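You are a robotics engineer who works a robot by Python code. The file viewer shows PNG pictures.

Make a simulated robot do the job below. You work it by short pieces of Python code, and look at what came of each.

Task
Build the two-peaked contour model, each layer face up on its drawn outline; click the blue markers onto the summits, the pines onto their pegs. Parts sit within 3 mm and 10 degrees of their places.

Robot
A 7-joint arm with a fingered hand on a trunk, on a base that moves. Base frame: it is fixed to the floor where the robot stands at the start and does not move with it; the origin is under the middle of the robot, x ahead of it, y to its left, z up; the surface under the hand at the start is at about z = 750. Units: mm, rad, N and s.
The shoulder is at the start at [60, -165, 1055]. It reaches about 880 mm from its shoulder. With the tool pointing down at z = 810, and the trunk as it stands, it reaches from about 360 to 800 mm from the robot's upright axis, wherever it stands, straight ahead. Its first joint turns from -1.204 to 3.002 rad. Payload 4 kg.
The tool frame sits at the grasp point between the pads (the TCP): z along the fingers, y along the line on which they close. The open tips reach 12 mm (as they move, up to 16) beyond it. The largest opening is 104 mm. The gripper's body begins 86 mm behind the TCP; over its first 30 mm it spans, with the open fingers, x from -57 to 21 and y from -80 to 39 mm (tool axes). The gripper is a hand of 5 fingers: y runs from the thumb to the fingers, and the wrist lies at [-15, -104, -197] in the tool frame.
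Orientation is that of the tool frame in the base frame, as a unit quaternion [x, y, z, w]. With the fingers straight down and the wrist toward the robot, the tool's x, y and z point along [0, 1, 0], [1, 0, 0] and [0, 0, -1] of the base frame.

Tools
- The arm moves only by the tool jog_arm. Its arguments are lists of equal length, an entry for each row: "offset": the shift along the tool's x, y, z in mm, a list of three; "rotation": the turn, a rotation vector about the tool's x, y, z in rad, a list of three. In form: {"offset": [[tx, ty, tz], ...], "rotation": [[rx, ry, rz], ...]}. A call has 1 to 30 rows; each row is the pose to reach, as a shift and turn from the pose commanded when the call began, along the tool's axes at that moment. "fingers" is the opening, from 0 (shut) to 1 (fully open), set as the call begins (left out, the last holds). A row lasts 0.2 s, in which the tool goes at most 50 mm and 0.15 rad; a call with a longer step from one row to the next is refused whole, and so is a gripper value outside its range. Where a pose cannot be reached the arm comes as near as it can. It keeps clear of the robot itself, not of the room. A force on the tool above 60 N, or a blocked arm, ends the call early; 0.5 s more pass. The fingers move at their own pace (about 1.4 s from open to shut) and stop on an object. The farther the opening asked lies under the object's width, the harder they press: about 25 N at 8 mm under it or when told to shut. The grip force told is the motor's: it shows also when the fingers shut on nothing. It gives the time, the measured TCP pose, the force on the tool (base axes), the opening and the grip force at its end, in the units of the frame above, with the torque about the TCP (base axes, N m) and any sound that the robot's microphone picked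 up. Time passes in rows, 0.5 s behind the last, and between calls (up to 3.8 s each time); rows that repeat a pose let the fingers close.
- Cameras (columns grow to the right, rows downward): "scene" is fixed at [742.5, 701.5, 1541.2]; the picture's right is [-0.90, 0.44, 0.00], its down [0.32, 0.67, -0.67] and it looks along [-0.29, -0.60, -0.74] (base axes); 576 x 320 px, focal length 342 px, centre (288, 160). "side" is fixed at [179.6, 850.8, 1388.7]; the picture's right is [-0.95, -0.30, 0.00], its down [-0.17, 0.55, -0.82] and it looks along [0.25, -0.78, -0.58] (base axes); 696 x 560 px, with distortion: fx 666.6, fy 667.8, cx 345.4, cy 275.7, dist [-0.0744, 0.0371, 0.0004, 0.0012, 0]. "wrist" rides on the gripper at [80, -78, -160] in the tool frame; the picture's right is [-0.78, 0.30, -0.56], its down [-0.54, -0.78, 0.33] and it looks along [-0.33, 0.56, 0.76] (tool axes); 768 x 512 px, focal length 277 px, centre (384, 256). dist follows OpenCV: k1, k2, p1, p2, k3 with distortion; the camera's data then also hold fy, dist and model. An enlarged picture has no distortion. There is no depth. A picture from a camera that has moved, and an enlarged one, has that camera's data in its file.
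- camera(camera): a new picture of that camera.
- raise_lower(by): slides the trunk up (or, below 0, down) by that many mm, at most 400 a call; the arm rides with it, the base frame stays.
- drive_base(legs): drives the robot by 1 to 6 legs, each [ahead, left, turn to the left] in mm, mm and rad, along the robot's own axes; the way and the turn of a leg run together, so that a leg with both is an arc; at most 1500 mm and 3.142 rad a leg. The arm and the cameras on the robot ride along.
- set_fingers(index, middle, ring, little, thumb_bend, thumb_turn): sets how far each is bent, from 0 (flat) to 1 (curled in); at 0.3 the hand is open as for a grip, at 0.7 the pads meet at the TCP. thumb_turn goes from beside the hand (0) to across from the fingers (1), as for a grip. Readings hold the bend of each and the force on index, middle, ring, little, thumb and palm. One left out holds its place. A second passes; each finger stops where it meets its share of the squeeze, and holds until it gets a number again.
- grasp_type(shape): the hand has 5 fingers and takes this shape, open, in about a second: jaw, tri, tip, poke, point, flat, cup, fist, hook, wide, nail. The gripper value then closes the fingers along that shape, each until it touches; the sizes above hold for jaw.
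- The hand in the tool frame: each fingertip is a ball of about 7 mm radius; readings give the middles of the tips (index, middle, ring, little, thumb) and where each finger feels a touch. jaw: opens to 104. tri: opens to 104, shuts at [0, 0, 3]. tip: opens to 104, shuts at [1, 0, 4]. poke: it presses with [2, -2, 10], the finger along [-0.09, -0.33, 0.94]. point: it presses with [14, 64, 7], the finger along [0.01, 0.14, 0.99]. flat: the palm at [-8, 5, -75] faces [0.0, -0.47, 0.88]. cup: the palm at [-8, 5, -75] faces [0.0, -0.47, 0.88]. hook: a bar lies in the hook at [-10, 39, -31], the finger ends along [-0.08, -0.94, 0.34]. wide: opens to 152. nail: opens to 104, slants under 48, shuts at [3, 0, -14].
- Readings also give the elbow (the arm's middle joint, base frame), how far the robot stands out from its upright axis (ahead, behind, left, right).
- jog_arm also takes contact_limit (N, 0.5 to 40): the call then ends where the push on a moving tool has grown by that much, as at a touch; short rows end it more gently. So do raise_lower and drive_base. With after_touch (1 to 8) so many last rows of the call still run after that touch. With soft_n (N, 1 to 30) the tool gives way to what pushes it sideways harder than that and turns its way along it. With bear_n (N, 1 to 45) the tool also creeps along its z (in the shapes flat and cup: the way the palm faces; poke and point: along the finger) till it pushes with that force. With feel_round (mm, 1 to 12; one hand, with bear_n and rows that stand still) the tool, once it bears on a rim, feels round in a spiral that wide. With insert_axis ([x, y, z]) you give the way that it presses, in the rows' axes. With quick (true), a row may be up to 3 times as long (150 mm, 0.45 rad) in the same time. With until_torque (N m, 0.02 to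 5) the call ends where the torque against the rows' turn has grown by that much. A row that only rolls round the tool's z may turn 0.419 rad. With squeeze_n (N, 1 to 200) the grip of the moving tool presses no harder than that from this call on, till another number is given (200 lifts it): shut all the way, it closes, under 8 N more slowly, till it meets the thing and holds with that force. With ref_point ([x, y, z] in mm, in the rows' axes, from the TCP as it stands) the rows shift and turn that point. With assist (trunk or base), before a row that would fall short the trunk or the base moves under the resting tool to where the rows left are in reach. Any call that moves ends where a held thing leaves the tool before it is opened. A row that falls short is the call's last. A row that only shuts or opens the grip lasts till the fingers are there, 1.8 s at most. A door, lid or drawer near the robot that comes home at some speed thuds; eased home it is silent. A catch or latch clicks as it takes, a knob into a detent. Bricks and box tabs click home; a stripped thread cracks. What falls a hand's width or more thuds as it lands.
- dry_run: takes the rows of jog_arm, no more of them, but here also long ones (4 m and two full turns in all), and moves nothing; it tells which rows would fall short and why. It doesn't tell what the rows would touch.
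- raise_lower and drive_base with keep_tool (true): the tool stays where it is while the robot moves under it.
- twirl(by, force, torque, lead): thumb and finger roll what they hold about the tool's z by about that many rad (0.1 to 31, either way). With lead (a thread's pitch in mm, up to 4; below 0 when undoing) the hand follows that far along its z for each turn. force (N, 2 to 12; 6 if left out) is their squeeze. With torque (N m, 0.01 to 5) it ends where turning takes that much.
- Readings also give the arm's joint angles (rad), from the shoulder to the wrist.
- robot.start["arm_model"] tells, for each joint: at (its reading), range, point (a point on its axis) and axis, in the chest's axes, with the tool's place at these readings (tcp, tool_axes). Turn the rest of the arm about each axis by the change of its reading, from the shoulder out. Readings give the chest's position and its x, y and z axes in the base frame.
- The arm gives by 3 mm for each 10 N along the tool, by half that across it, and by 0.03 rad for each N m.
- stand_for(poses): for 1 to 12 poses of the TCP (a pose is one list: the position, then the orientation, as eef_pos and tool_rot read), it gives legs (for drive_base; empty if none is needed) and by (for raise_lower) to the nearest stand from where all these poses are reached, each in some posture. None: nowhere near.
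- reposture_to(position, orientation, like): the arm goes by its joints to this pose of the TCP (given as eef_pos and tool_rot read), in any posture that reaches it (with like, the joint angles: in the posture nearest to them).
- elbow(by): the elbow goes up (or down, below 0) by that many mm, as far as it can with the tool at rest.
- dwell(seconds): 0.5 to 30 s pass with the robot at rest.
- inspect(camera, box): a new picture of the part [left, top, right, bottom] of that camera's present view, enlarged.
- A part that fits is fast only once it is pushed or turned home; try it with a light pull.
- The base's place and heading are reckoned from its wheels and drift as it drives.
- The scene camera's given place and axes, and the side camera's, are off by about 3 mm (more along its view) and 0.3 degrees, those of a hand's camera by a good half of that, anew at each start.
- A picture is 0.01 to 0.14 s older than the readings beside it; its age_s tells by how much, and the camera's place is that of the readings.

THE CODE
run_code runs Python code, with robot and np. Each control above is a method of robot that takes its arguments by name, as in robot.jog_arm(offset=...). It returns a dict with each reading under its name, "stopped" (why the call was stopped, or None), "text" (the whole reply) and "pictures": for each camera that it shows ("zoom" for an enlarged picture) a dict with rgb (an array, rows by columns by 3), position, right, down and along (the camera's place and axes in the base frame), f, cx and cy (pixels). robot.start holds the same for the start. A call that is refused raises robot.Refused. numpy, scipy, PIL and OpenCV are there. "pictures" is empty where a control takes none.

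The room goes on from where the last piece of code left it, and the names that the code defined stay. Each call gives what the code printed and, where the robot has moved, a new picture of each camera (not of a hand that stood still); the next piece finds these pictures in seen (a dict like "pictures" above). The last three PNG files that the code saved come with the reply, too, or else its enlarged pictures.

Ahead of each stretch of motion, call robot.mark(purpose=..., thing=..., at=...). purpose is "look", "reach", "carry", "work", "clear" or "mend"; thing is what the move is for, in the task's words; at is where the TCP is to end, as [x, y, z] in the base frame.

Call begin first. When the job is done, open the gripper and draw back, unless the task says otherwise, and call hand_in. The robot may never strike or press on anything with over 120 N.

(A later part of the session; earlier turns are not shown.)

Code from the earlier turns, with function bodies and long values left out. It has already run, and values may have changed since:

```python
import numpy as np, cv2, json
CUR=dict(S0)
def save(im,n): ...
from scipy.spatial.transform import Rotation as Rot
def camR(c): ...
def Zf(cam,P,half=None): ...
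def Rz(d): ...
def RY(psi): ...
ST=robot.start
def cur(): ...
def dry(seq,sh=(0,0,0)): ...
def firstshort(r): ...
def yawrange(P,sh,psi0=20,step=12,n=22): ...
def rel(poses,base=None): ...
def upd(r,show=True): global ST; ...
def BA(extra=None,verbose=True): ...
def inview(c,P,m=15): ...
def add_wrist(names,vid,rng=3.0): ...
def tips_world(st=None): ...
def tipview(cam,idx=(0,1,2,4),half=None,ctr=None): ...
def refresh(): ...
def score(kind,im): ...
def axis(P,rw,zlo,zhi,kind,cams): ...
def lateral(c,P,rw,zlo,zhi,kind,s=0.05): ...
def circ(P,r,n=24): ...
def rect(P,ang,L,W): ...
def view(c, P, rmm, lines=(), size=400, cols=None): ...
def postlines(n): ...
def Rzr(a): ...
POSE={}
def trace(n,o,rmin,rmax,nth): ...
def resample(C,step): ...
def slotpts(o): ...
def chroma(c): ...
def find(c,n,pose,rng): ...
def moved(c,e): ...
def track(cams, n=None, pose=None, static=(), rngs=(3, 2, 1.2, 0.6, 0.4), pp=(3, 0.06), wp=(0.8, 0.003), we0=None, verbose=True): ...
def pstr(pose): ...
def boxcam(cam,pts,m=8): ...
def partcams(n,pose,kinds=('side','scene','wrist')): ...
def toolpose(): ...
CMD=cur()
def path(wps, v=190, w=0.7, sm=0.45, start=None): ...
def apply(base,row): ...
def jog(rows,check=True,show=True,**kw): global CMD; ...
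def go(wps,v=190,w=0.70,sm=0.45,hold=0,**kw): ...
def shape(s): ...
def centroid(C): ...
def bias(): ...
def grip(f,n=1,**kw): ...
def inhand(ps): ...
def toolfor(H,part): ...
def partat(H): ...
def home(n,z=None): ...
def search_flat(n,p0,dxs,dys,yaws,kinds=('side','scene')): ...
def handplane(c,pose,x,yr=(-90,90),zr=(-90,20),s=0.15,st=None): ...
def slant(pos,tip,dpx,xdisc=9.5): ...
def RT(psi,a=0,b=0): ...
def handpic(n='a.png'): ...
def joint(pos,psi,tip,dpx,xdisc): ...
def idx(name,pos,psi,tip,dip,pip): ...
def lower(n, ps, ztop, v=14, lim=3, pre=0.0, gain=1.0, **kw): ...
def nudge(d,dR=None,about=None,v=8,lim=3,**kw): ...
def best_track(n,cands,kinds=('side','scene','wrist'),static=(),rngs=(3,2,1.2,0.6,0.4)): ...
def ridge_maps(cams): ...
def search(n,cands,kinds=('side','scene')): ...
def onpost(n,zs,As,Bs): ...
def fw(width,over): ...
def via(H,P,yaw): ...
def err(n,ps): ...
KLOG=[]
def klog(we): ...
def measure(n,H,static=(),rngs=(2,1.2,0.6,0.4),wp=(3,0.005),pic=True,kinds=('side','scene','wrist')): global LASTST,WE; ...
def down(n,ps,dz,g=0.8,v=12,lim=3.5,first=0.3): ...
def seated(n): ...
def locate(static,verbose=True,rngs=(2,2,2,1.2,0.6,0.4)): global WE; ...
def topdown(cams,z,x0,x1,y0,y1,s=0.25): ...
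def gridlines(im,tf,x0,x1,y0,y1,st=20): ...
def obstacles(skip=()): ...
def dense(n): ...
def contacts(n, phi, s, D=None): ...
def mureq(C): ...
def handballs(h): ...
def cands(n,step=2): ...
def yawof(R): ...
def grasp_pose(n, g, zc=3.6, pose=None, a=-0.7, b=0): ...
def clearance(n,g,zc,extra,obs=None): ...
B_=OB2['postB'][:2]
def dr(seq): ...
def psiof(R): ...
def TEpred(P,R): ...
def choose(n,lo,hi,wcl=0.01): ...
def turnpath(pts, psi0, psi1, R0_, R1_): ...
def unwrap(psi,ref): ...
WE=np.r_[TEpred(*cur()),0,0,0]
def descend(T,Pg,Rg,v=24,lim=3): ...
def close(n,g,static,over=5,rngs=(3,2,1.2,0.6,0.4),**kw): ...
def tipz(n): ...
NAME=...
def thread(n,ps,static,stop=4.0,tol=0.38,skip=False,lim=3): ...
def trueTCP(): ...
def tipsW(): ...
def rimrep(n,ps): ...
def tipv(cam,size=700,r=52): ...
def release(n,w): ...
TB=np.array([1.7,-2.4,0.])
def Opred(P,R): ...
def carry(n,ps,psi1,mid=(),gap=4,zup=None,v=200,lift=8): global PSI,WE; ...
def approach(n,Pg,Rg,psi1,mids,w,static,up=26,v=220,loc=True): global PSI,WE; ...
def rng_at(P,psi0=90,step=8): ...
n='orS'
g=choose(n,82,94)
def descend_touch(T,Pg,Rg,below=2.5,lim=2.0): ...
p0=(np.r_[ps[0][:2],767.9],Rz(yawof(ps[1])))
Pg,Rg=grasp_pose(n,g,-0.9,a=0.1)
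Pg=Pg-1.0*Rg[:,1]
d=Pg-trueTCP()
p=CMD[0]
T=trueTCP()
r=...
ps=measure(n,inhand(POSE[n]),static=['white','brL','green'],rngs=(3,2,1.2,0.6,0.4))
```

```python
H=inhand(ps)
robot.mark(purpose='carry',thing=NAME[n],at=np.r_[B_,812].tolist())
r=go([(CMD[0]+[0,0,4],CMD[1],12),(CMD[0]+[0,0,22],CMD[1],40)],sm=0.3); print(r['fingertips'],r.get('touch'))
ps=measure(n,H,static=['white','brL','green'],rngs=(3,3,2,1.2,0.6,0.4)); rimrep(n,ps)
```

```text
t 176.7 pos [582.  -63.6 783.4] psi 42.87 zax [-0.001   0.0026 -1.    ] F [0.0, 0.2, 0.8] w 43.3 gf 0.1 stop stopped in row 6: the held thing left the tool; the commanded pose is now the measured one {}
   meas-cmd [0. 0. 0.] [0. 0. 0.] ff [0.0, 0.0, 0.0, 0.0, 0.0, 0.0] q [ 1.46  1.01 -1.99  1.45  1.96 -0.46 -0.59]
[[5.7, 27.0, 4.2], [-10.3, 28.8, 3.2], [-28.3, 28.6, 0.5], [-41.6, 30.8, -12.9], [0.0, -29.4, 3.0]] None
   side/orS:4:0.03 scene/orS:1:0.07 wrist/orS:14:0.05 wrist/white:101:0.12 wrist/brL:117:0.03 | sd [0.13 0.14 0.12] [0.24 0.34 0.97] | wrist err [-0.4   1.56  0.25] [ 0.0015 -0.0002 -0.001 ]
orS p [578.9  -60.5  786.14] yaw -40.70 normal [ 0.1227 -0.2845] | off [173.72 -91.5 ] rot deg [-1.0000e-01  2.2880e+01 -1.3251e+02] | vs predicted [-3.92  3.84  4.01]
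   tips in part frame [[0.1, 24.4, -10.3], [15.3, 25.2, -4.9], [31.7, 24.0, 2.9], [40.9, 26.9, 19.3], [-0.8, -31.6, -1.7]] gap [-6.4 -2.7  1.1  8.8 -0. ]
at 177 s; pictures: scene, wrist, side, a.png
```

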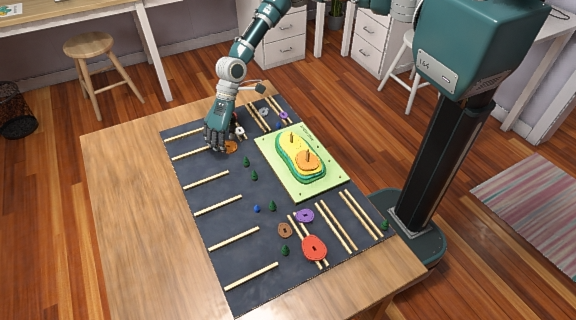

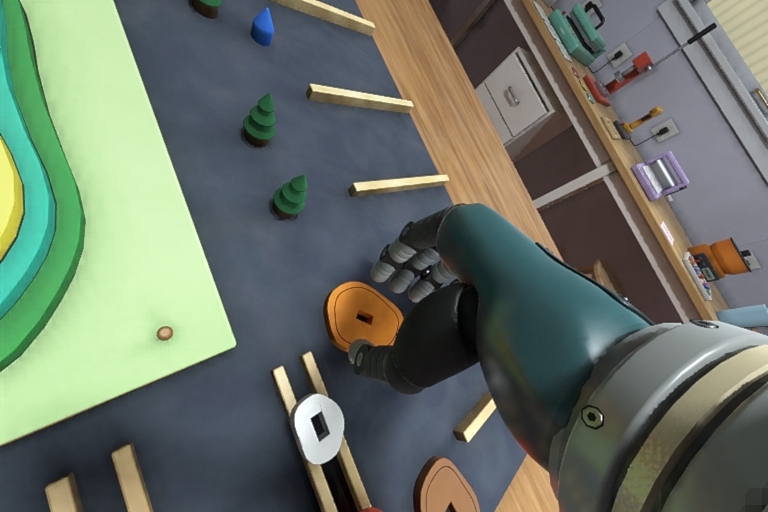

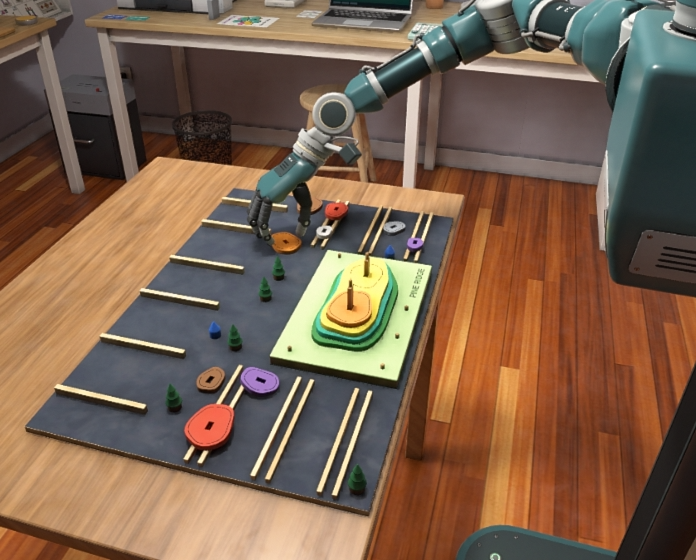

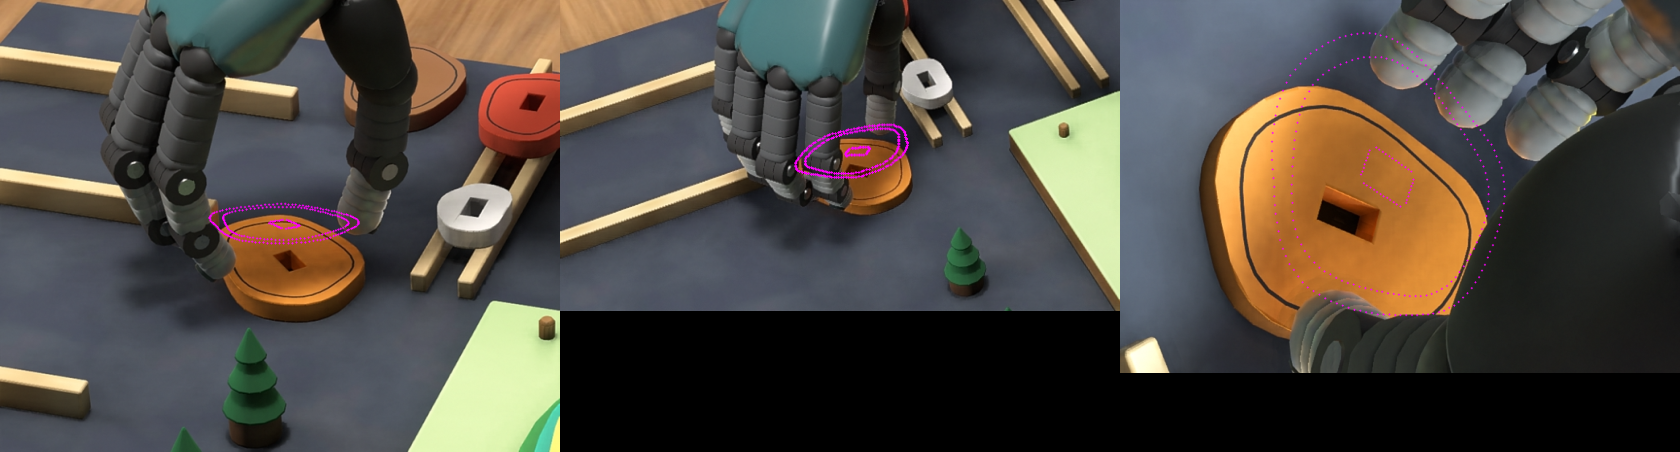

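```python
M_=np.array([l['Rt'].T@(l['p']-l['eef']) for l in KLOG]); print(np.round(M_[-12:],2)); MOUNT=np.median(M_,0); print(MOUNT)
RM=Rot.from_matrix(np.array([l['Rt'].T@l['R'] for l in KLOG])).mean().as_matrix()
def tcp_from(p,Rc,we):
    Rt=Rc@RM.T; e=p-Rt@MOUNT; Rt2=Rot.from_rotvec(we[3:]).as_matrix()@Rt
    return e+we[:3]+np.cross(we[3:],e-p)+Rt2@TB,Rt2,e
for l in KLOG[-9:]:
    T_,R_,e=tcp_from(l['p'],l['R'],l['we']); print(np.round(T_,2),'read',l['eef'],np.round(e,1),'lean a,b deg',np.round(np.degrees([-R_[2,1],-R_[2,0]]),2))
def truePose():
    c=CUR['wrist']; return tcp_from(c['position'],camR(c),WE)[:2]
def trueTCP(): return truePose()[0]
def tipsW():
    T_,R_=truePose(); return T_+np.array(ST['fingertips'])@R_.T
p0=search_flat(n,POSE[n],np.arange(-10,11,1.5),np.arange(-10,11,1.5),np.arange(-12,13,2.))
ps=measure(n,inhand(p0),static=['white','brL','green'],rngs=(3,2,1.2,0.6,0.4)); rimrep(n,ps); POSE[n]=(np.r_[ps[0][:2],767.89],Rz(yawof(ps[1])))
```

```text
[[  80.65  -78.47 -158.77]
 [  81.48  -77.12 -159.95]
 [  81.26  -78.16 -159.56]
 [  80.3   -78.2  -158.9 ]
 [  81.67  -78.44 -159.43]
 [  81.64  -78.24 -159.43]
 [  78.73  -79.45 -159.38]
 [  79.37  -77.55 -158.36]
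 [  79.29  -77.35 -159.17]
 [  80.29  -77.47 -160.16]
 [  79.07  -78.75 -159.81]
 [  78.2   -77.46 -160.24]]
[  80.01687331  -78.1605093  -159.42990991]
[400.74 129.45 853.52] read [400.7 127.4 852.7] [400.8 127.4 852.3] lean a,b deg [-0.3   1.61]
[400.9  128.09 812.7 ] read [402.6 126.8 812.1] [403.  125.5 812.2] lean a,b deg [-0.15  0.95]
[401.1  127.69 812.88] read [402.8 126.5 812.2] [403.1 125.2 812.3] lean a,b deg [-0.28  1.03]
[583.7  -60.45 798.78] read [585.3 -61.6 799.3] [585.4 -63.5 799.3] lean a,b deg [-0.52  0.04]
[581.32 -63.96 771.3 ] read [582.5 -65.9 772. ] [583.4 -66.2 771. ] lean a,b deg [-0.6  -0.08]
[584.41 -62.54 775.58] read [586.1 -64.5 775.5] [587.  -64.5 775.1] lean a,b deg [-0.55  0.16]
[581.68 -64.03 775.44] read [582.7 -65.7 775.4] [583.  -65.  776.1] lean a,b deg [-0.62  0.09]
[582.12 -61.14 770.96] read [583.6 -62.  771.7] [583.4 -62.6 771.8] lean a,b deg [-0.32 -0.04]
[581.02 -62.1  770.77] read [583.  -63.2 769.8] [584.7 -63.2 770.5] lean a,b deg [-0.21 -0.33]
search 0.24732909 -4.0 -1.0 0.0
   side/orS:110:0.02 scene/orS:62:0.06 wrist/orS:156:0.04 wrist/white:103:0.10 wrist/brL:117:0.03 | sd [0.02 0.04 0.03] [0.04 0.04 0.08] | wrist err [-0.36  1.48  0.52] [ 0.0024  0.0004 -0.001 ]
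orS p [579.46 -64.7  767.75] yaw -41.27 normal [-0.0004  0.0011] | off [175.26 -98.  ] rot deg [-1.0000e-02 -9.0000e-02 -1.3331e+02] | vs predicted [-0.67 -0.36 -0.14]
   tips in part frame [[-3.6, 29.6, 12.1], [12.5, 29.7, 13.1], [30.4, 27.6, 15.7], [43.8, 28.4, 29.1], [-3.8, -27.1, 13.1]] gap [-1.6  1.1  3.7 11.9 -4.7]
at 177 s; pictures: a.png
```

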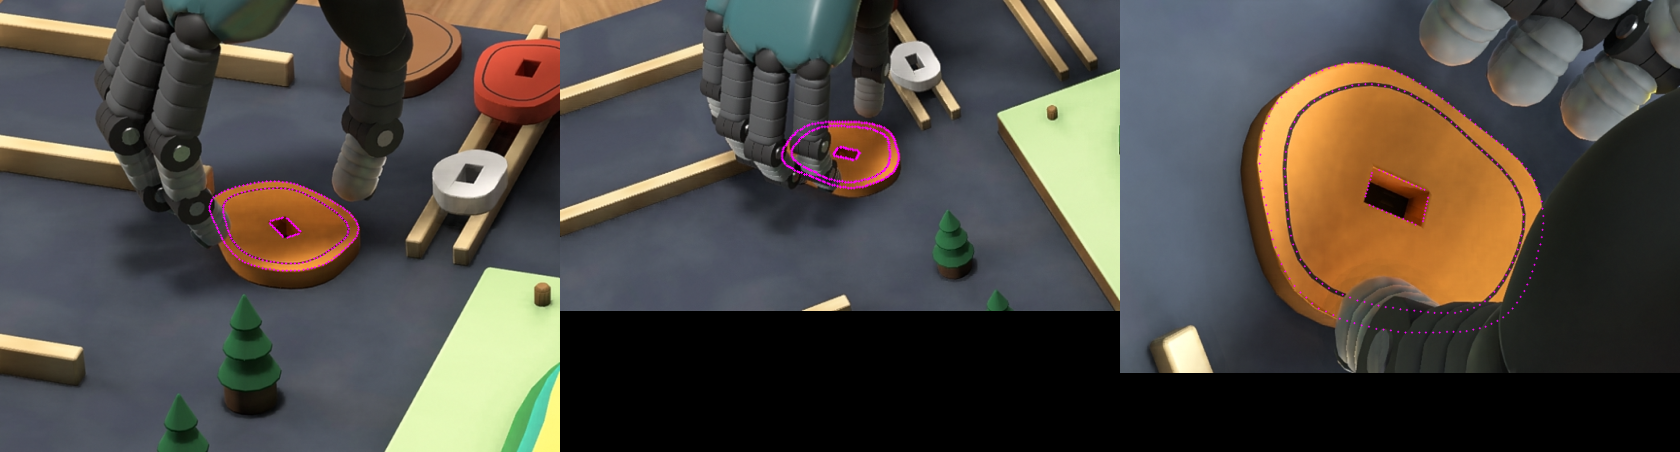

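```python
TB=np.array([1.7,-2.4,-1.1])
def setf(**kw):
    r=upd(robot.set_fingers(**kw)); refresh(); print('   bend',r['bend'],'tips',r['fingertips'],'ff',r['finger forces'],'touch',r.get('touch')); return r
Pg,Rg=grasp_pose(n,g,0,a=0); Pg=Pg+21*Rg[:,1]; Pg[2]=771.5
robot.mark(purpose='mend',thing=NAME[n],at=Pg.tolist())
d=Pg+[0,0,17]-trueTCP(); p=CMD[0]
r=go([(p+d*[0.3,0.3,1],Rg),(p+d,Rg)],v=50,sm=0.3); PSI=psiof(Rg)
setf(index=0.69,middle=0.69,ring=0.5,little=0.5,thumb_bend=0.31)
locate(['orS','white','brL','green']); rimrep(n,POSE[n])
def sideplane(cam,x,yr=(-75,45),zr=(-45,25),s=0.12):
    T_,R_=truePose(); c=Zf(cam,T_+R_@[0,np.mean(yr),-8],None if cam!='wrist' else 150)
    if cam=='wrist': c=moved(c,WE)
    return handplane(c,(T_,R_),x,yr,zr,s)
save(np.vstack([sideplane('side',6),sideplane('side',13)]),'a.png')
```

```text
t 177.8 pos [593.  -49.2 786.6] psi 42.87 zax [-1.8e-03  8.0e-04 -1.0e+00] F [0.2, 0.5, 0.6] w 43.7 gf 0.1 stop None {}
   meas-cmd [-1.45  0.16 -0.25] [0.0008 0.0018 0.0023] ff [0.1, 0.0, 0.0, 0.0, 0.0, 0.0] q [ 1.47  0.96 -1.99  1.43  1.95 -0.47 -0.55]
t 179.1 pos [592.8 -49.6 786.6] psi 42.87 zax [ 0.  0. -1.] F [1.2, 0.2, 0.2] w 49.8 gf 0.0 stop None {}
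   bend [0.57, 0.57, 0.5, 0.49, 0.36, 1.0] tips [[7.5, 23.2, 5.3], [-11.6, 23.0, 4.9], [-28.0, 34.4, 0.3], [-42.8, 37.1, -12.2], [-2.4, -40.6, 3.9]] ff [0.0, 0.0, 0.1, 0.0, 0.0, 0.0] touch None
   wrist/orS:126:0.04 wrist/white:102:0.13 | sd [3. 3. 3.] [3.44 3.44 3.44] | wrist err [ 0.12  0.46 -0.94] [ 0.0051 -0.0002  0.0015]
   TCP error by wrist camera [ 0.17  1.44 -0.95] 228
   tips in part frame [[-6.8, 44.7, 15.6], [12.1, 42.5, 15.9], [29.6, 52.1, 20.5], [44.7, 53.2, 33.0], [-3.5, -19.8, 16.5]] gap [ 13.6  13.5  26.7  33.  -12. ]
at 179 s; pictures: scene, wrist, side, a.png
```

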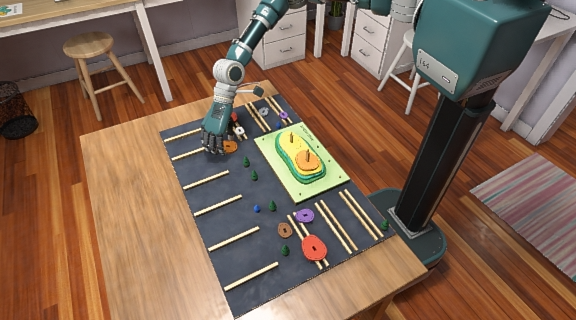

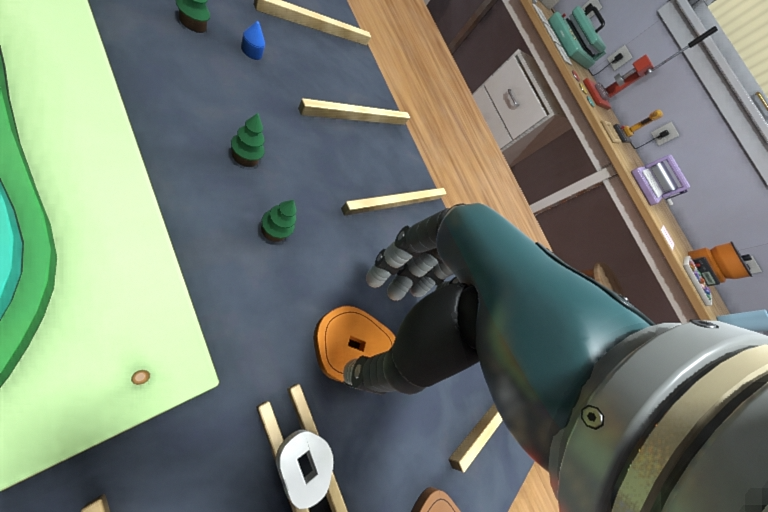

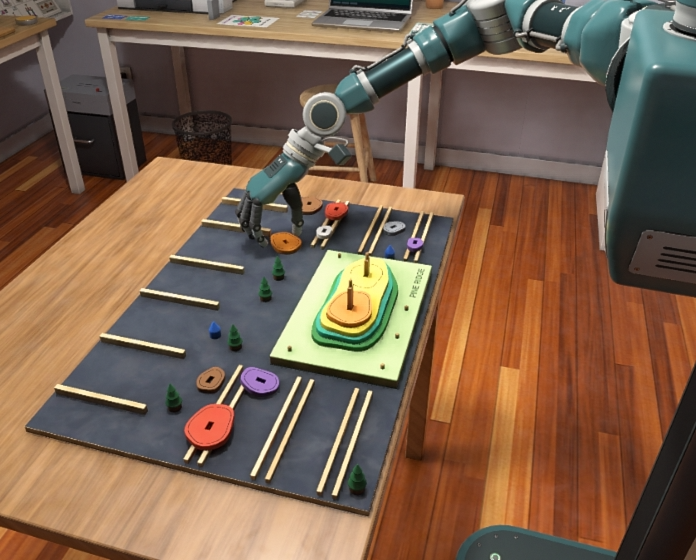

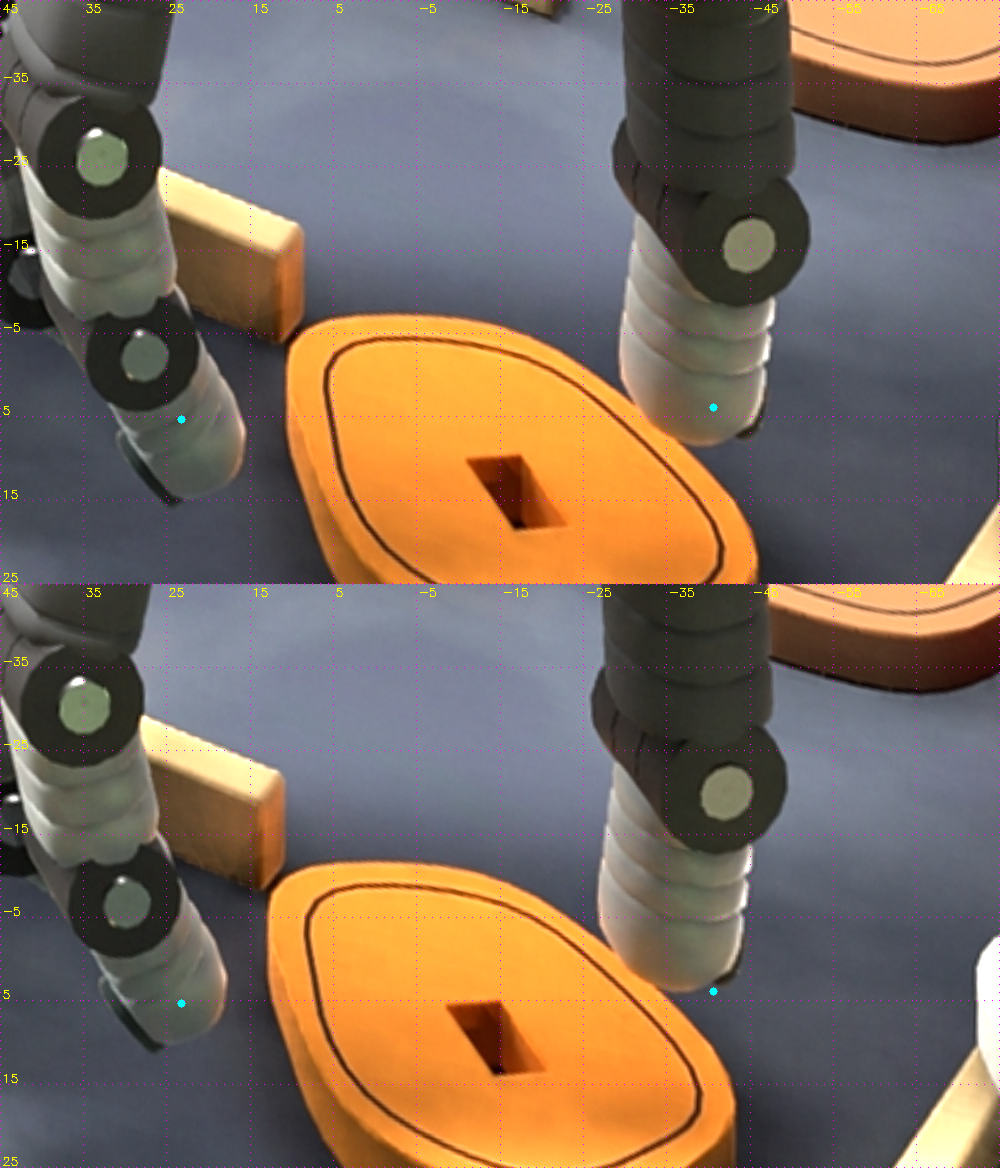

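```python
r=refresh(); print(r['text']); print(ST['text'])
save(np.vstack([sideplane('side',6),sideplane('side',13)]),'a.png')
```

```text
taken
time_s: 179.1
eef_pos: [592.8, -49.6, 786.6]
tool_rot: [0.4, 0.917, 0.0, 0.0]
force: [1.2, 0.2, 0.2]
mean force: [-0.21, -0.14, -0.06]
torque: [-0.06, 0.01, 0.03]
width: 49.8
gripper_force: 0.0
shape: fingers
bend: [0.57, 0.57, 0.5, 0.49, 0.36, 1.0]
finger forces: [0.0, 0.0, 0.1, 0.0, 0.0, 0.0]
fingertips: [[7.5, 23.2, 5.3], [-11.6, 23.0, 4.9], [-28.0, 34.4, 0.3], [-42.8, 37.1, -12.2], [-2.4, -40.6, 3.9]]
joint angles: [1.473, 0.965, -1.99, 1.431, 1.946, -0.466, -0.55]
elbow: [267.2, -238.6, 1143.5]
trunk travel left (down, up): [-664.0, 246.0]
robot x, y, heading: [-1.5, 200.7, -0.004]
stands out: [666.0, 240.0, 240.0, 510.0]
chest position: [3.0, 192.2, 1169.1]
chest axes: [[1.0, -0.0013, -0.0027], [0.0013, 1.0, 0.0033], [0.0027, -0.0033, 1.0]]
at 179 s; pictures: a.png
```

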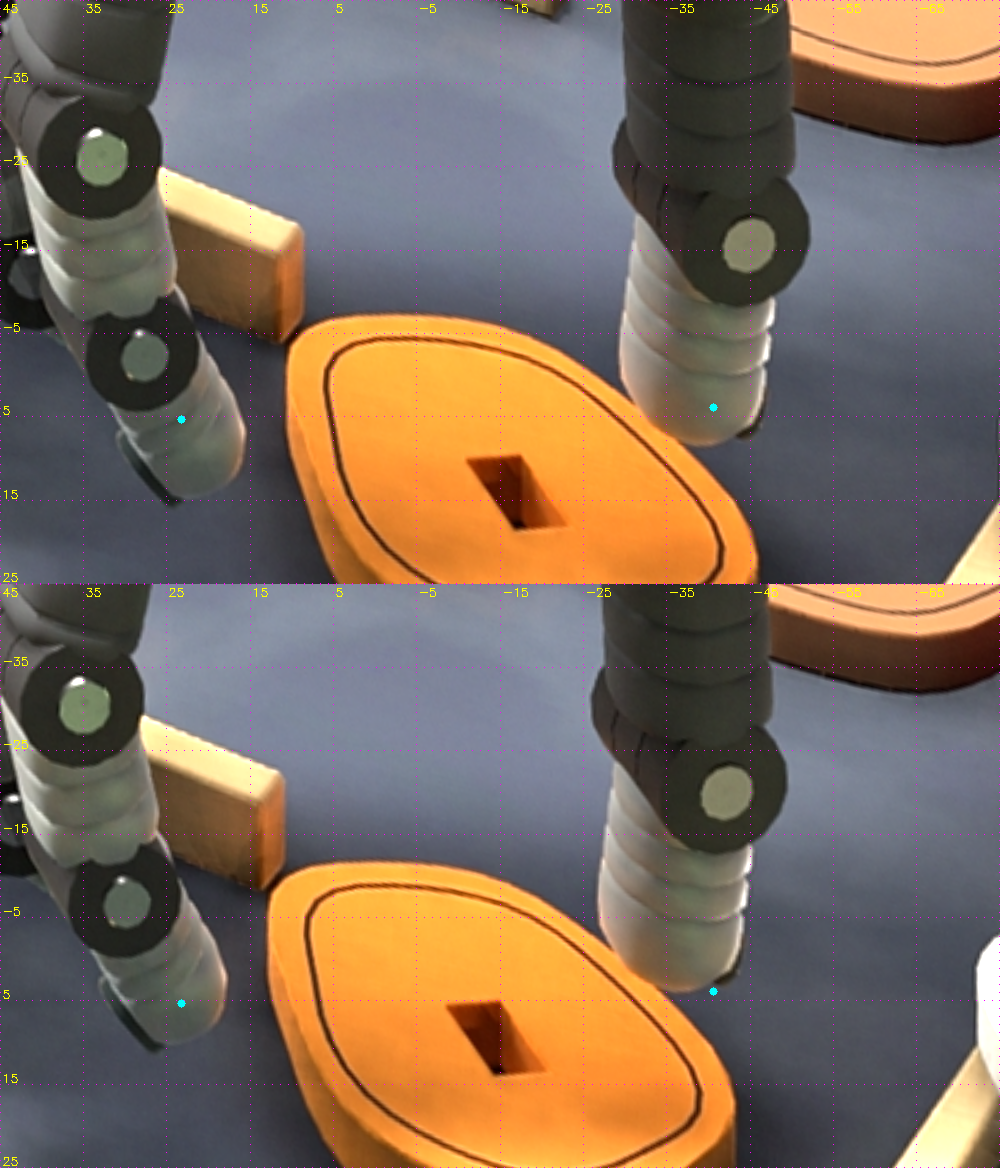

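```python
r=upd(robot.dwell(seconds=0.5)); refresh(); print(r['bend'],r['fingertips'],r['time_s'])
save(np.vstack([sideplane('side',6),sideplane('side',13)]),'a.png')
```

```text
t 179.6 pos [592.8 -49.6 786.6] psi 42.87 zax [ 0.  0. -1.] F [-0.6, 0.2, -0.1] w 54.2 gf 0.1 stop None {}
[0.59, 0.59, 0.5, 0.48, 0.37, 1.0] [[6.6, 20.8, 5.2], [-12.5, 21.2, 6.0], [-28.0, 34.4, 0.3], [-42.9, 38.2, -12.6], [-4.0, -47.9, 4.6]] 179.6
at 180 s; pictures: scene, wrist, side, a.png
```

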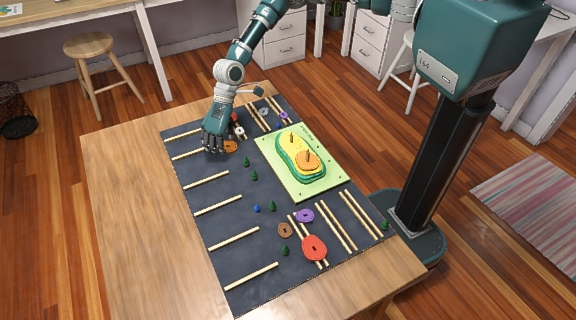

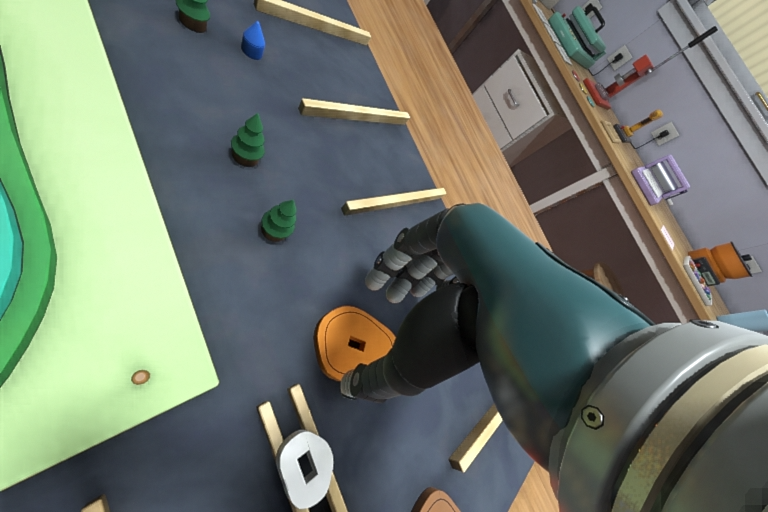

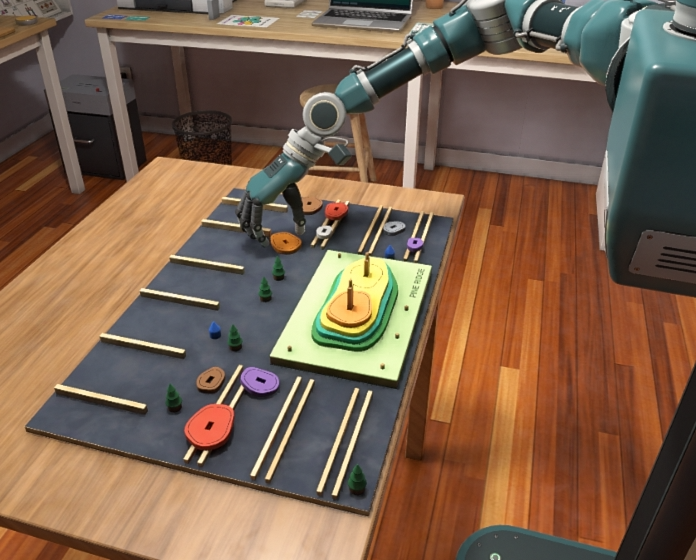

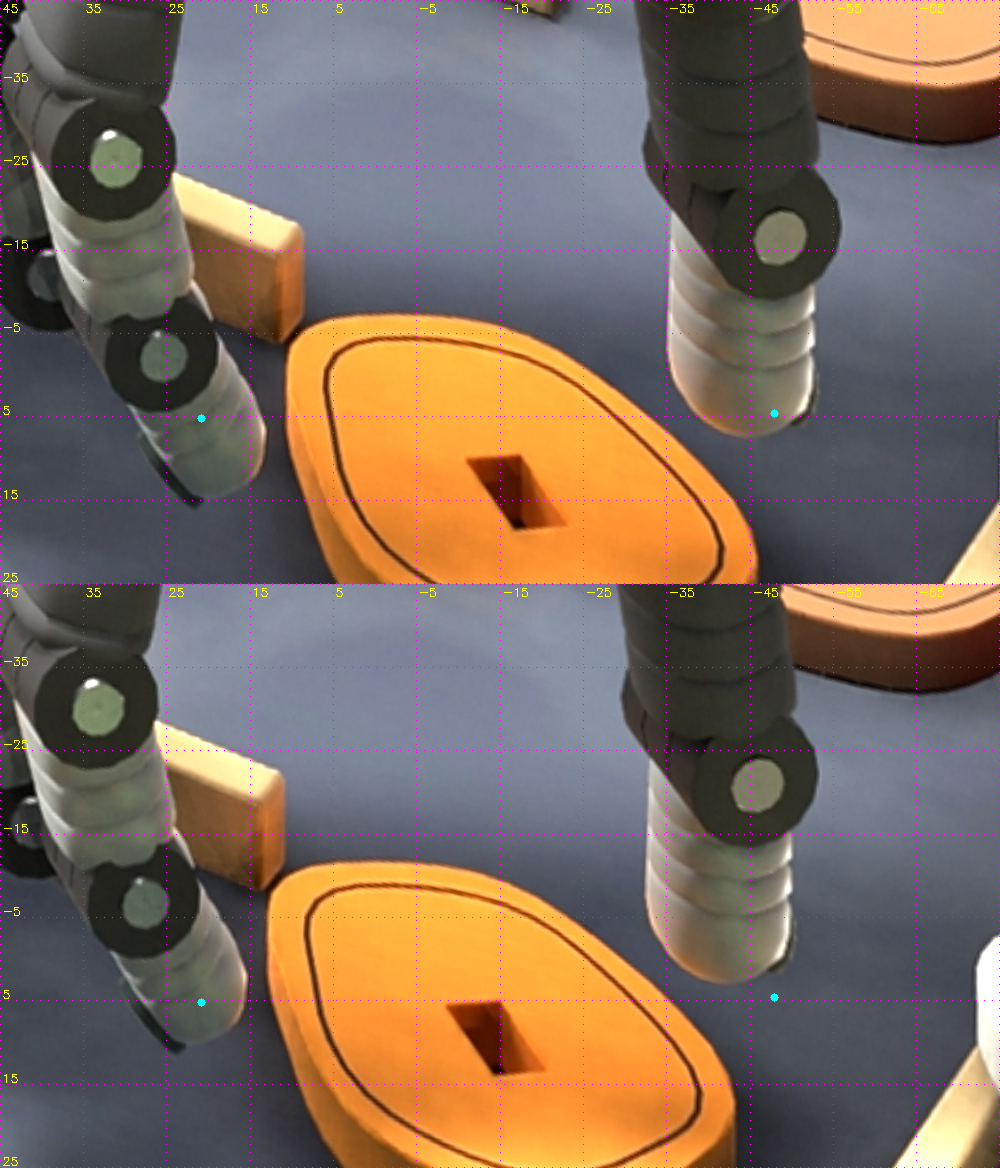

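```python
setf(index=0.59,middle=0.59,thumb_bend=0.38)
locate(['orS','white','brL','green']); F=np.array(ST['fingertips']); ymid=(F[:2,1].mean()+F[4,1])/2+0.4; print(ymid)
Pg,Rg=grasp_pose(n,g,0,a=-1.5); Pg=Pg-(ymid+0.9+1.2)*Rg[:,1]; Pg[2]=773.5
T_,R_=truePose(); Rc=Rg@R_.T@CMD[1]
d=Pg-T_; p=CMD[0]; print(d)
r=go([(p+d*[1,1,0.3],Rc,30),(p+d+[0,0,2],Rc,24),(p+d-[0,0,2.0],Rc,8)],sm=0.3,hold=2); print(r['bend'],r['fingertips'],r.get('touch'),r.get('mean force'))
locate(['orS','white','brL','green']); print(Pg-trueTCP()); rimrep(n,POSE[n])
save(np.vstack([sideplane('side',6)]),'a.png')
```

```text
t 180.6 pos [592.8 -49.5 786.6] psi 42.87 zax [ 0.  0. -1.] F [-0.8, -0.4, -0.3] w 56.5 gf 0.0 stop None {}
   bend [0.58, 0.6, 0.5, 0.5, 0.37, 1.0] tips [[6.6, 21.7, 4.7], [-10.8, 21.4, 3.3], [-28.0, 34.4, 0.3], [-42.0, 35.8, -13.3], [-2.5, -48.6, 3.0]] ff [0.0, 0.0, 0.0, 0.1, 0.0, 0.1] touch None
   wrist/orS:140:0.04 wrist/white:101:0.12 | sd [3. 3. 3.] [3.44 3.44 3.44] | wrist err [ 0.24  0.87 -0.85] [0.0035 0.0007 0.0005]
   TCP error by wrist camera [ 0.13  1.49 -0.95] 241
-13.125000000000002
[ -6.5660032   -7.3121632  -15.07737614]
t 182.7 pos [588.  -58.  770.7] psi 42.21 zax [ 0.0227  0.0118 -0.9997] F [-0.2, 0.4, 0.1] w 57.0 gf 0.9 stop None {}
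   meas-cmd [ 0.12 -1.33  0.93] [-0.001  -0.0051 -0.0083] ff [0.6, 0.0, 0.0, 0.1, 0.1, 0.0] q [ 1.42  0.99 -1.96  1.43  1.96 -0.42 -0.6 ]
[0.58, 0.6, 0.5, 0.5, 0.37, 1.0] [[6.3, 21.8, 4.0], [-10.8, 21.4, 3.3], [-28.0, 34.4, 0.3], [-42.0, 35.8, -13.3], [-2.5, -48.6, 3.0]] [[9.7, 24.6, 13.1], None, None, None, None] [-0.12, -0.03, 0.94]
   wrist/orS:163:0.04 wrist/white:103:0.11 | sd [3. 3. 3.] [3.44 3.44 3.44] | wrist err [0.07 0.53 0.21] [ 0.0037 -0.001  -0.0011]
   TCP error by wrist camera [0.22 0.99 0.29] 266
[-1.03287575  0.28806197  1.03316049]
   tips in part frame [[-4.7, 34.0, 1.1], [12.3, 31.6, 1.9], [30.8, 42.5, 5.3], [44.7, 42.0, 19.0], [-3.8, -37.0, 0.3]] gap [ 2.8  3.  17.9 23.3  5.2]
at 183 s; pictures: scene, wrist, side, a.png
```

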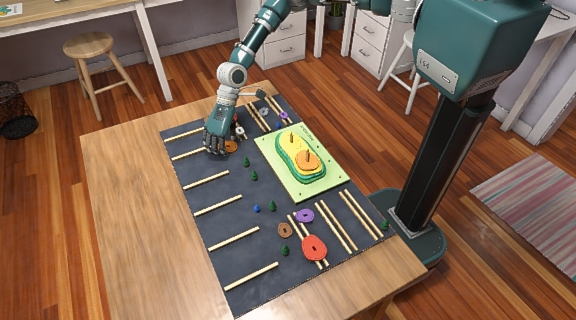

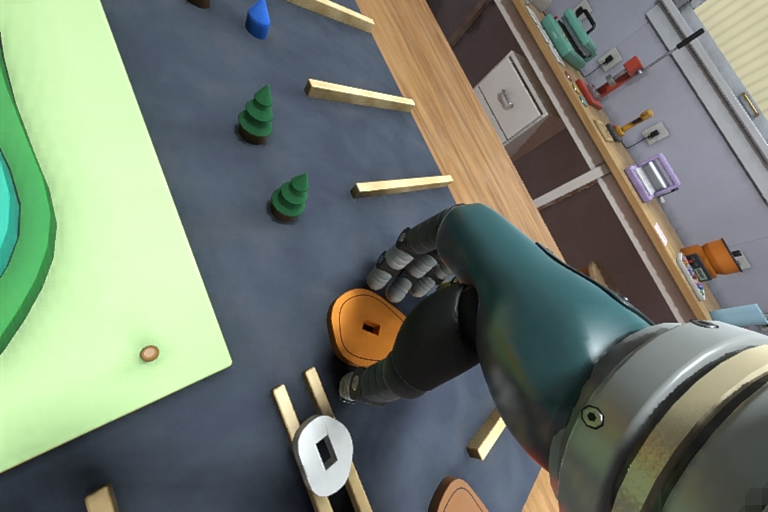

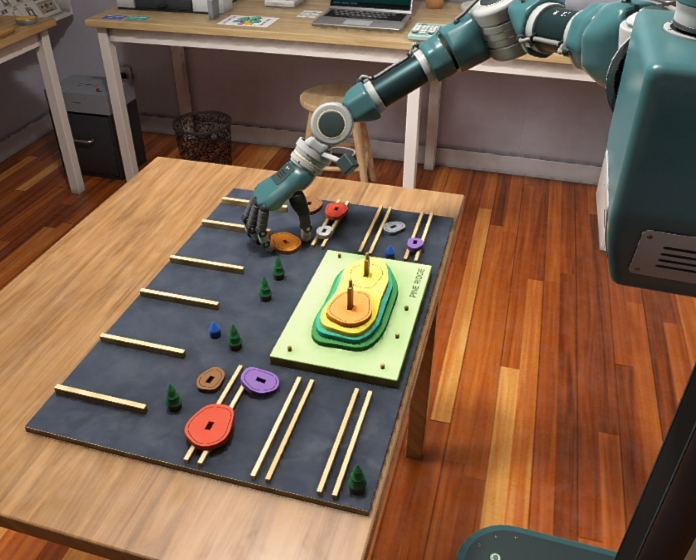

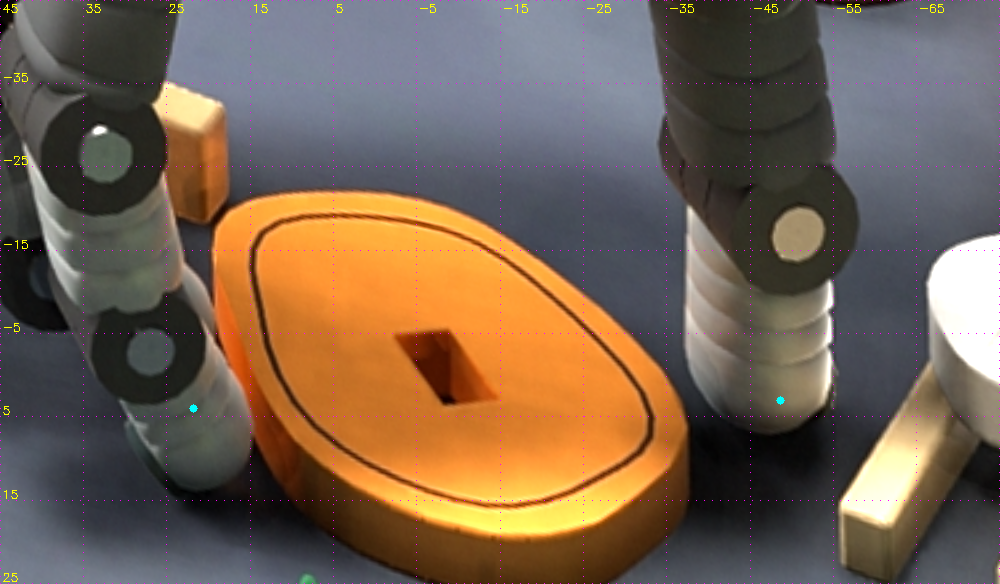

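```python
def about(pt,rv,sh=(0,0,0)):
    Q=Rot.from_rotvec(rv).as_matrix(); pt=np.array(pt,float); return np.r_[pt-Q@pt+sh,rv]
row=about([6,22,13],[-0.010,0.03,0],[0,0.3,1.3])
jog(np.array([row*0.5,row]))
setf(index=0.65,middle=0.65,thumb_bend=0.44)
r=upd(robot.dwell(seconds=0.8)); refresh(); print(r['bend'],r['fingertips'],r.get('touch'),r['finger forces'],r.get('mean force'))
ps=measure(n,inhand(POSE[n]),static=['white','brL','green'],rngs=(3,2,1.2,0.6,0.4)); rimrep(n,ps)
```

```text
t 183.6 pos [588.9 -56.  770.2] psi 42.69 zax [ 0.0061  0.0388 -0.9992] F [0.6, 1.2, 4.1] w 56.8 gf 2.1 stop None {}
   meas-cmd [0.6  0.82 2.13] [-0.003  -0.0015  0.0003] ff [0.0, 0.0, 0.0, 0.0, 3.7, 0.0] q [ 1.38  0.99 -1.91  1.4   2.03 -0.46 -0.68]
t 185.0 pos [587.1 -57.4 771.1] psi 42.55 zax [ 0.0027  0.036  -0.9993] F [-1.3, -1.4, 4.6] w 48.5 gf 2.4 stop None {}
   bend [0.64, 0.64, 0.5, 0.5, 0.43, 1.0] tips [[5.6, 15.9, 3.7], [-10.8, 14.6, 3.8], [-28.0, 34.4, 0.3], [-42.0, 35.8, -13.3], [-3.2, -48.7, 2.2]] ff [0.2, 0.6, 0.0, 0.1, 4.3, 0.0] touch [None, [-11.8, 11.9, 10.1], None, None, [1.1, -53.8, 10.2]]
t 185.8 pos [588.4 -56.4 769.8] psi 42.7 zax [ 0.0045  0.0351 -0.9994] F [-1.4, -1.0, 4.5] w 47.0 gf 2.7 stop None {}
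[0.65, 0.65, 0.5, 0.5, 0.43, 1.0] [[6.7, 14.4, 4.1], [-10.6, 13.3, 4.0], [-28.0, 34.4, 0.3], [-42.0, 35.8, -13.3], [-3.2, -48.7, 2.2]] [None, [-10.8, 10.6, 8.9], None, None, [0.0, -51.4, 8.7]] [0.2, 1.6, 0.1, 0.0, 4.4, 0.0] [-1.28, -1.77, 4.82]
   side/orS:95:0.02 scene/orS:59:0.08 wrist/orS:22:0.25 wrist/white:81:0.11 | sd [0.02 0.06 0.04] [0.04 0.05 0.13] | wrist err [ 10.56  19.52 -10.67] [-0.1067  0.0323 -0.0657]
orS p [575.68 -68.06 767.81] yaw -39.71 normal [-0.0008  0.0001] | off [ 171.48 -101.34] rot deg [ 5.0000e-02 -3.0000e-02 -1.3175e+02] | vs predicted [-3.78 -3.35 -0.08]
   tips in part frame [[-3.0, 29.3, 1.2], [14.0, 25.9, 0.8], [34.2, 44.4, 4.7], [48.5, 43.4, 18.0], [-1.6, -34.6, 0.9]] gap [-1.8 -2.2 20.6 26.5  2.9]
at 186 s; pictures: scene, wrist, side, a.png
```

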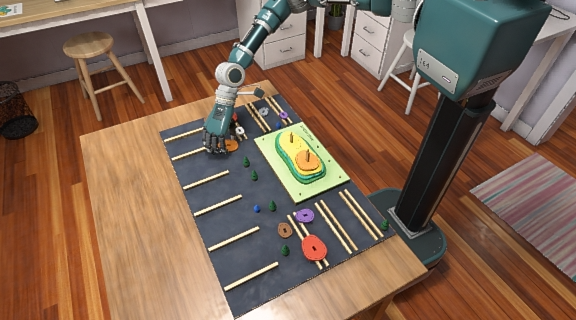

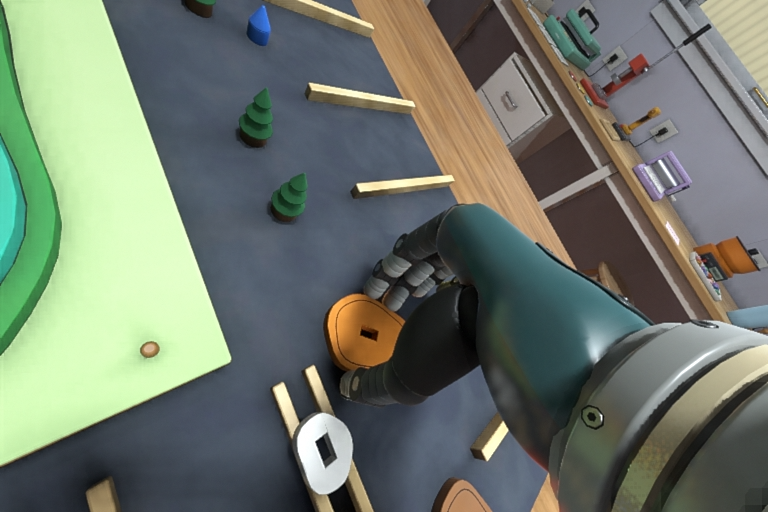

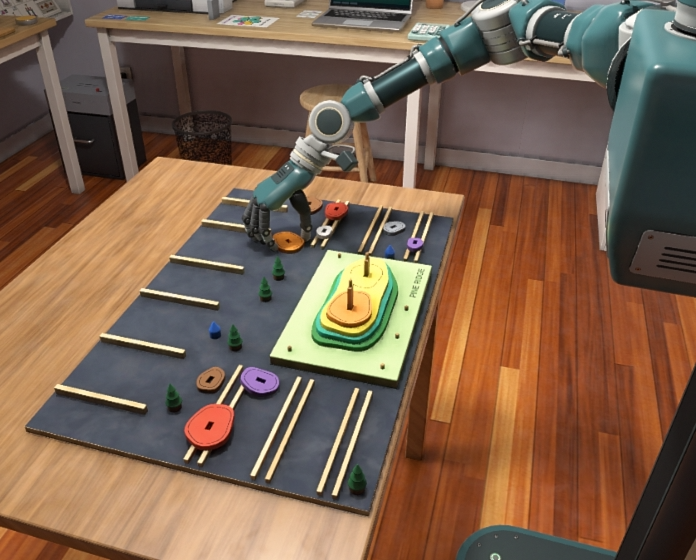

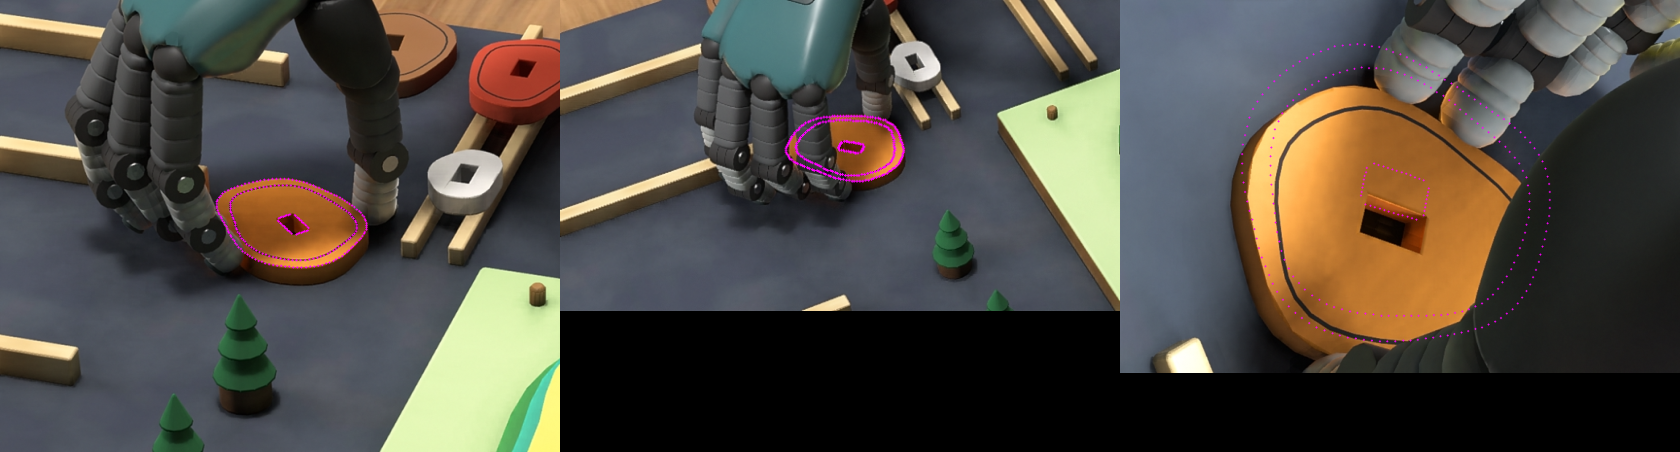

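```python
POSE[n]=(np.r_[ps[0][:2],767.89],Rz(yawof(ps[1])))
ps=measure(n,inhand(POSE[n]),static=['white','brL','green'],rngs=(2,1.2,0.6,0.4),pic=False); rimrep(n,ps)
T_,R_=truePose(); print('top edge at tool z',[(round(y),round((T_[2]+y*R_[2,1]+x*R_[2,0]-767.9),2)) for x,y in((6,9),(-11,8),(-3,-42))])
save(np.vstack([sideplane('side',6)]),'a.png')
```

```text
side/orS:98:0.02 scene/orS:57:0.06 wrist/orS:158:0.04 wrist/white:102:0.10 | sd [0.02 0.05 0.03] [0.04 0.05 0.11] | wrist err [ 0.04  2.79 -0.58] [ 0.0013 -0.0015  0.0016]
orS p [575.69 -68.17 767.72] yaw -39.60 normal [-0.0006  0.0006] | off [ 171.49 -101.45] rot deg [ 2.0000e-02 -6.0000e-02 -1.3164e+02] | vs predicted [ 0.01 -0.11 -0.17]
   tips in part frame [[-4.4, 31.1, 0.6], [12.6, 27.7, 0.2], [32.7, 46.2, 4.1], [47.1, 45.2, 17.4], [-3.0, -32.8, 0.3]] gap [-0.1 -0.8 21.9 27.2  1. ]
top edge at tool z [(9, np.float64(4.31)), (8, np.float64(3.88)), (-42, np.float64(2.54))]
at 186 s; pictures: a.png
```

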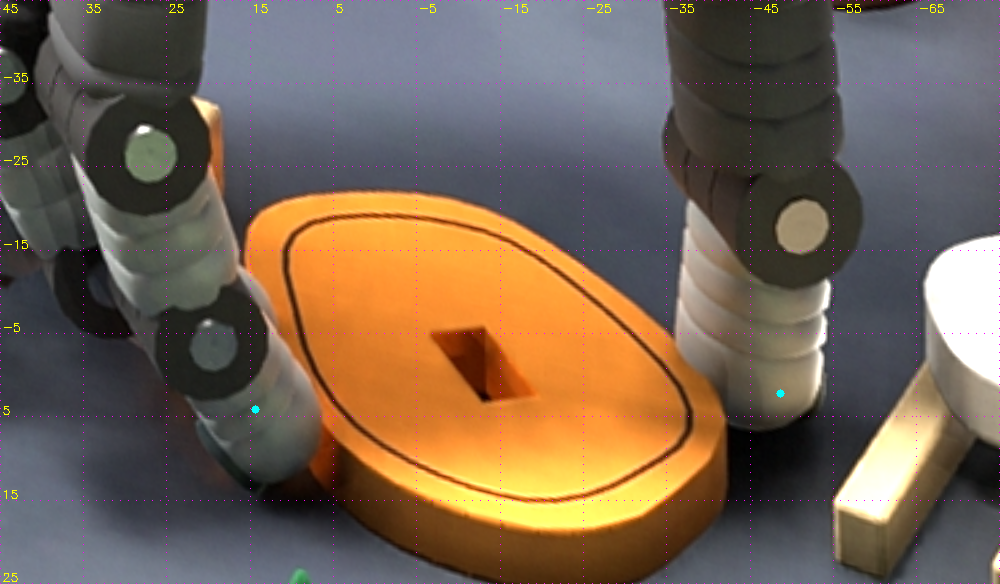

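```python
setf(index=0.675,middle=0.675)
robot.mark(purpose='carry',thing=NAME[n],at=np.r_[B_,812].tolist())
H=inhand(ps)
r=go([(CMD[0]+[0,0,4],CMD[1],5),(CMD[0]+[0,0,9],CMD[1],12)],sm=0.3); print(r['bend'],r['fingertips'],r.get('touch'))
p0=partat(H); cand=[(np.r_[p0[0][:2]+[dx,dy],z],p0[1]) for z in np.arange(767.9,779,1) for dx in np.arange(-6,7,1.5) for dy in np.arange(-6,7,1.5)]
ps=measure(n,inhand(search(n,cand)),static=['white','brL','green'],rngs=(3,2,1.2,0.6,0.4)); rimrep(n,ps)
```

```text
t 186.6 pos [588.9 -56.6 770.1] psi 42.59 zax [ 0.0035  0.0378 -0.9993] F [0.0, -1.1, 5.9] w 46.0 gf 4.2 stop None {}
   bend [0.65, 0.66, 0.5, 0.5, 0.43, 1.0] tips [[7.1, 13.4, 3.8], [-10.0, 12.9, 4.1], [-28.0, 34.4, 0.3], [-42.0, 35.8, -13.3], [-2.2, -47.4, 3.5]] ff [0.9, 2.5, 0.0, 0.1, 5.0, 0.0] touch [[5.9, 6.3, 4.0], [-12.6, 8.2, 8.7], None, None, [-0.5, -48.7, 7.5]]
t 188.4 pos [589.3 -57.5 776.3] psi 42.59 zax [ 0.0051  0.0414 -0.9991] F [0.9, 0.1, -1.0] w 44.3 gf 0.4 stop None {}
   meas-cmd [ 1.   -0.68 -0.77] [-0.0004 -0.0005 -0.0015] ff [0.1, 0.7, 0.0, 0.0, 0.9, 0.1] q [ 1.39  1.   -1.91  1.41  2.02 -0.47 -0.66]
[0.63, 0.63, 0.5, 0.5, 0.41, 1.0] [[4.7, 14.0, 5.4], [-10.3, 14.3, 5.4], [-28.0, 34.4, 0.3], [-42.0, 35.8, -13.3], [-2.0, -44.7, 4.3]] [None, [-8.6, 8.7, 7.7], None, None, [-1.1, -37.7, 4.5]]
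   side/orS:102:0.02 scene/orS:54:0.23 wrist/orS:115:0.05 wrist/white:102:0.10 | sd [0.03 0.07 0.05] [0.05 0.06 0.12] | wrist err [ 1.22  1.12 -0.29] [ 0.0081  0.0035 -0.0047]
orS p [577.56 -66.06 771.64] yaw -40.10 normal [-0.0074  0.0488] | off [173.41 -99.73] rot deg [  -0.95   -3.44 -132.14] | vs predicted [ 0.37 -0.89 -1.26]
   tips in part frame [[-1.7, 28.5, 2.3], [13.2, 26.8, 1.2], [33.7, 44.1, 6.2], [48.6, 42.7, 18.8], [-2.8, -30.5, -0.9]] gap [-2.6 -1.5 20.2 25.9 -1.2]
at 188 s; pictures: scene, wrist, side, a.png
```

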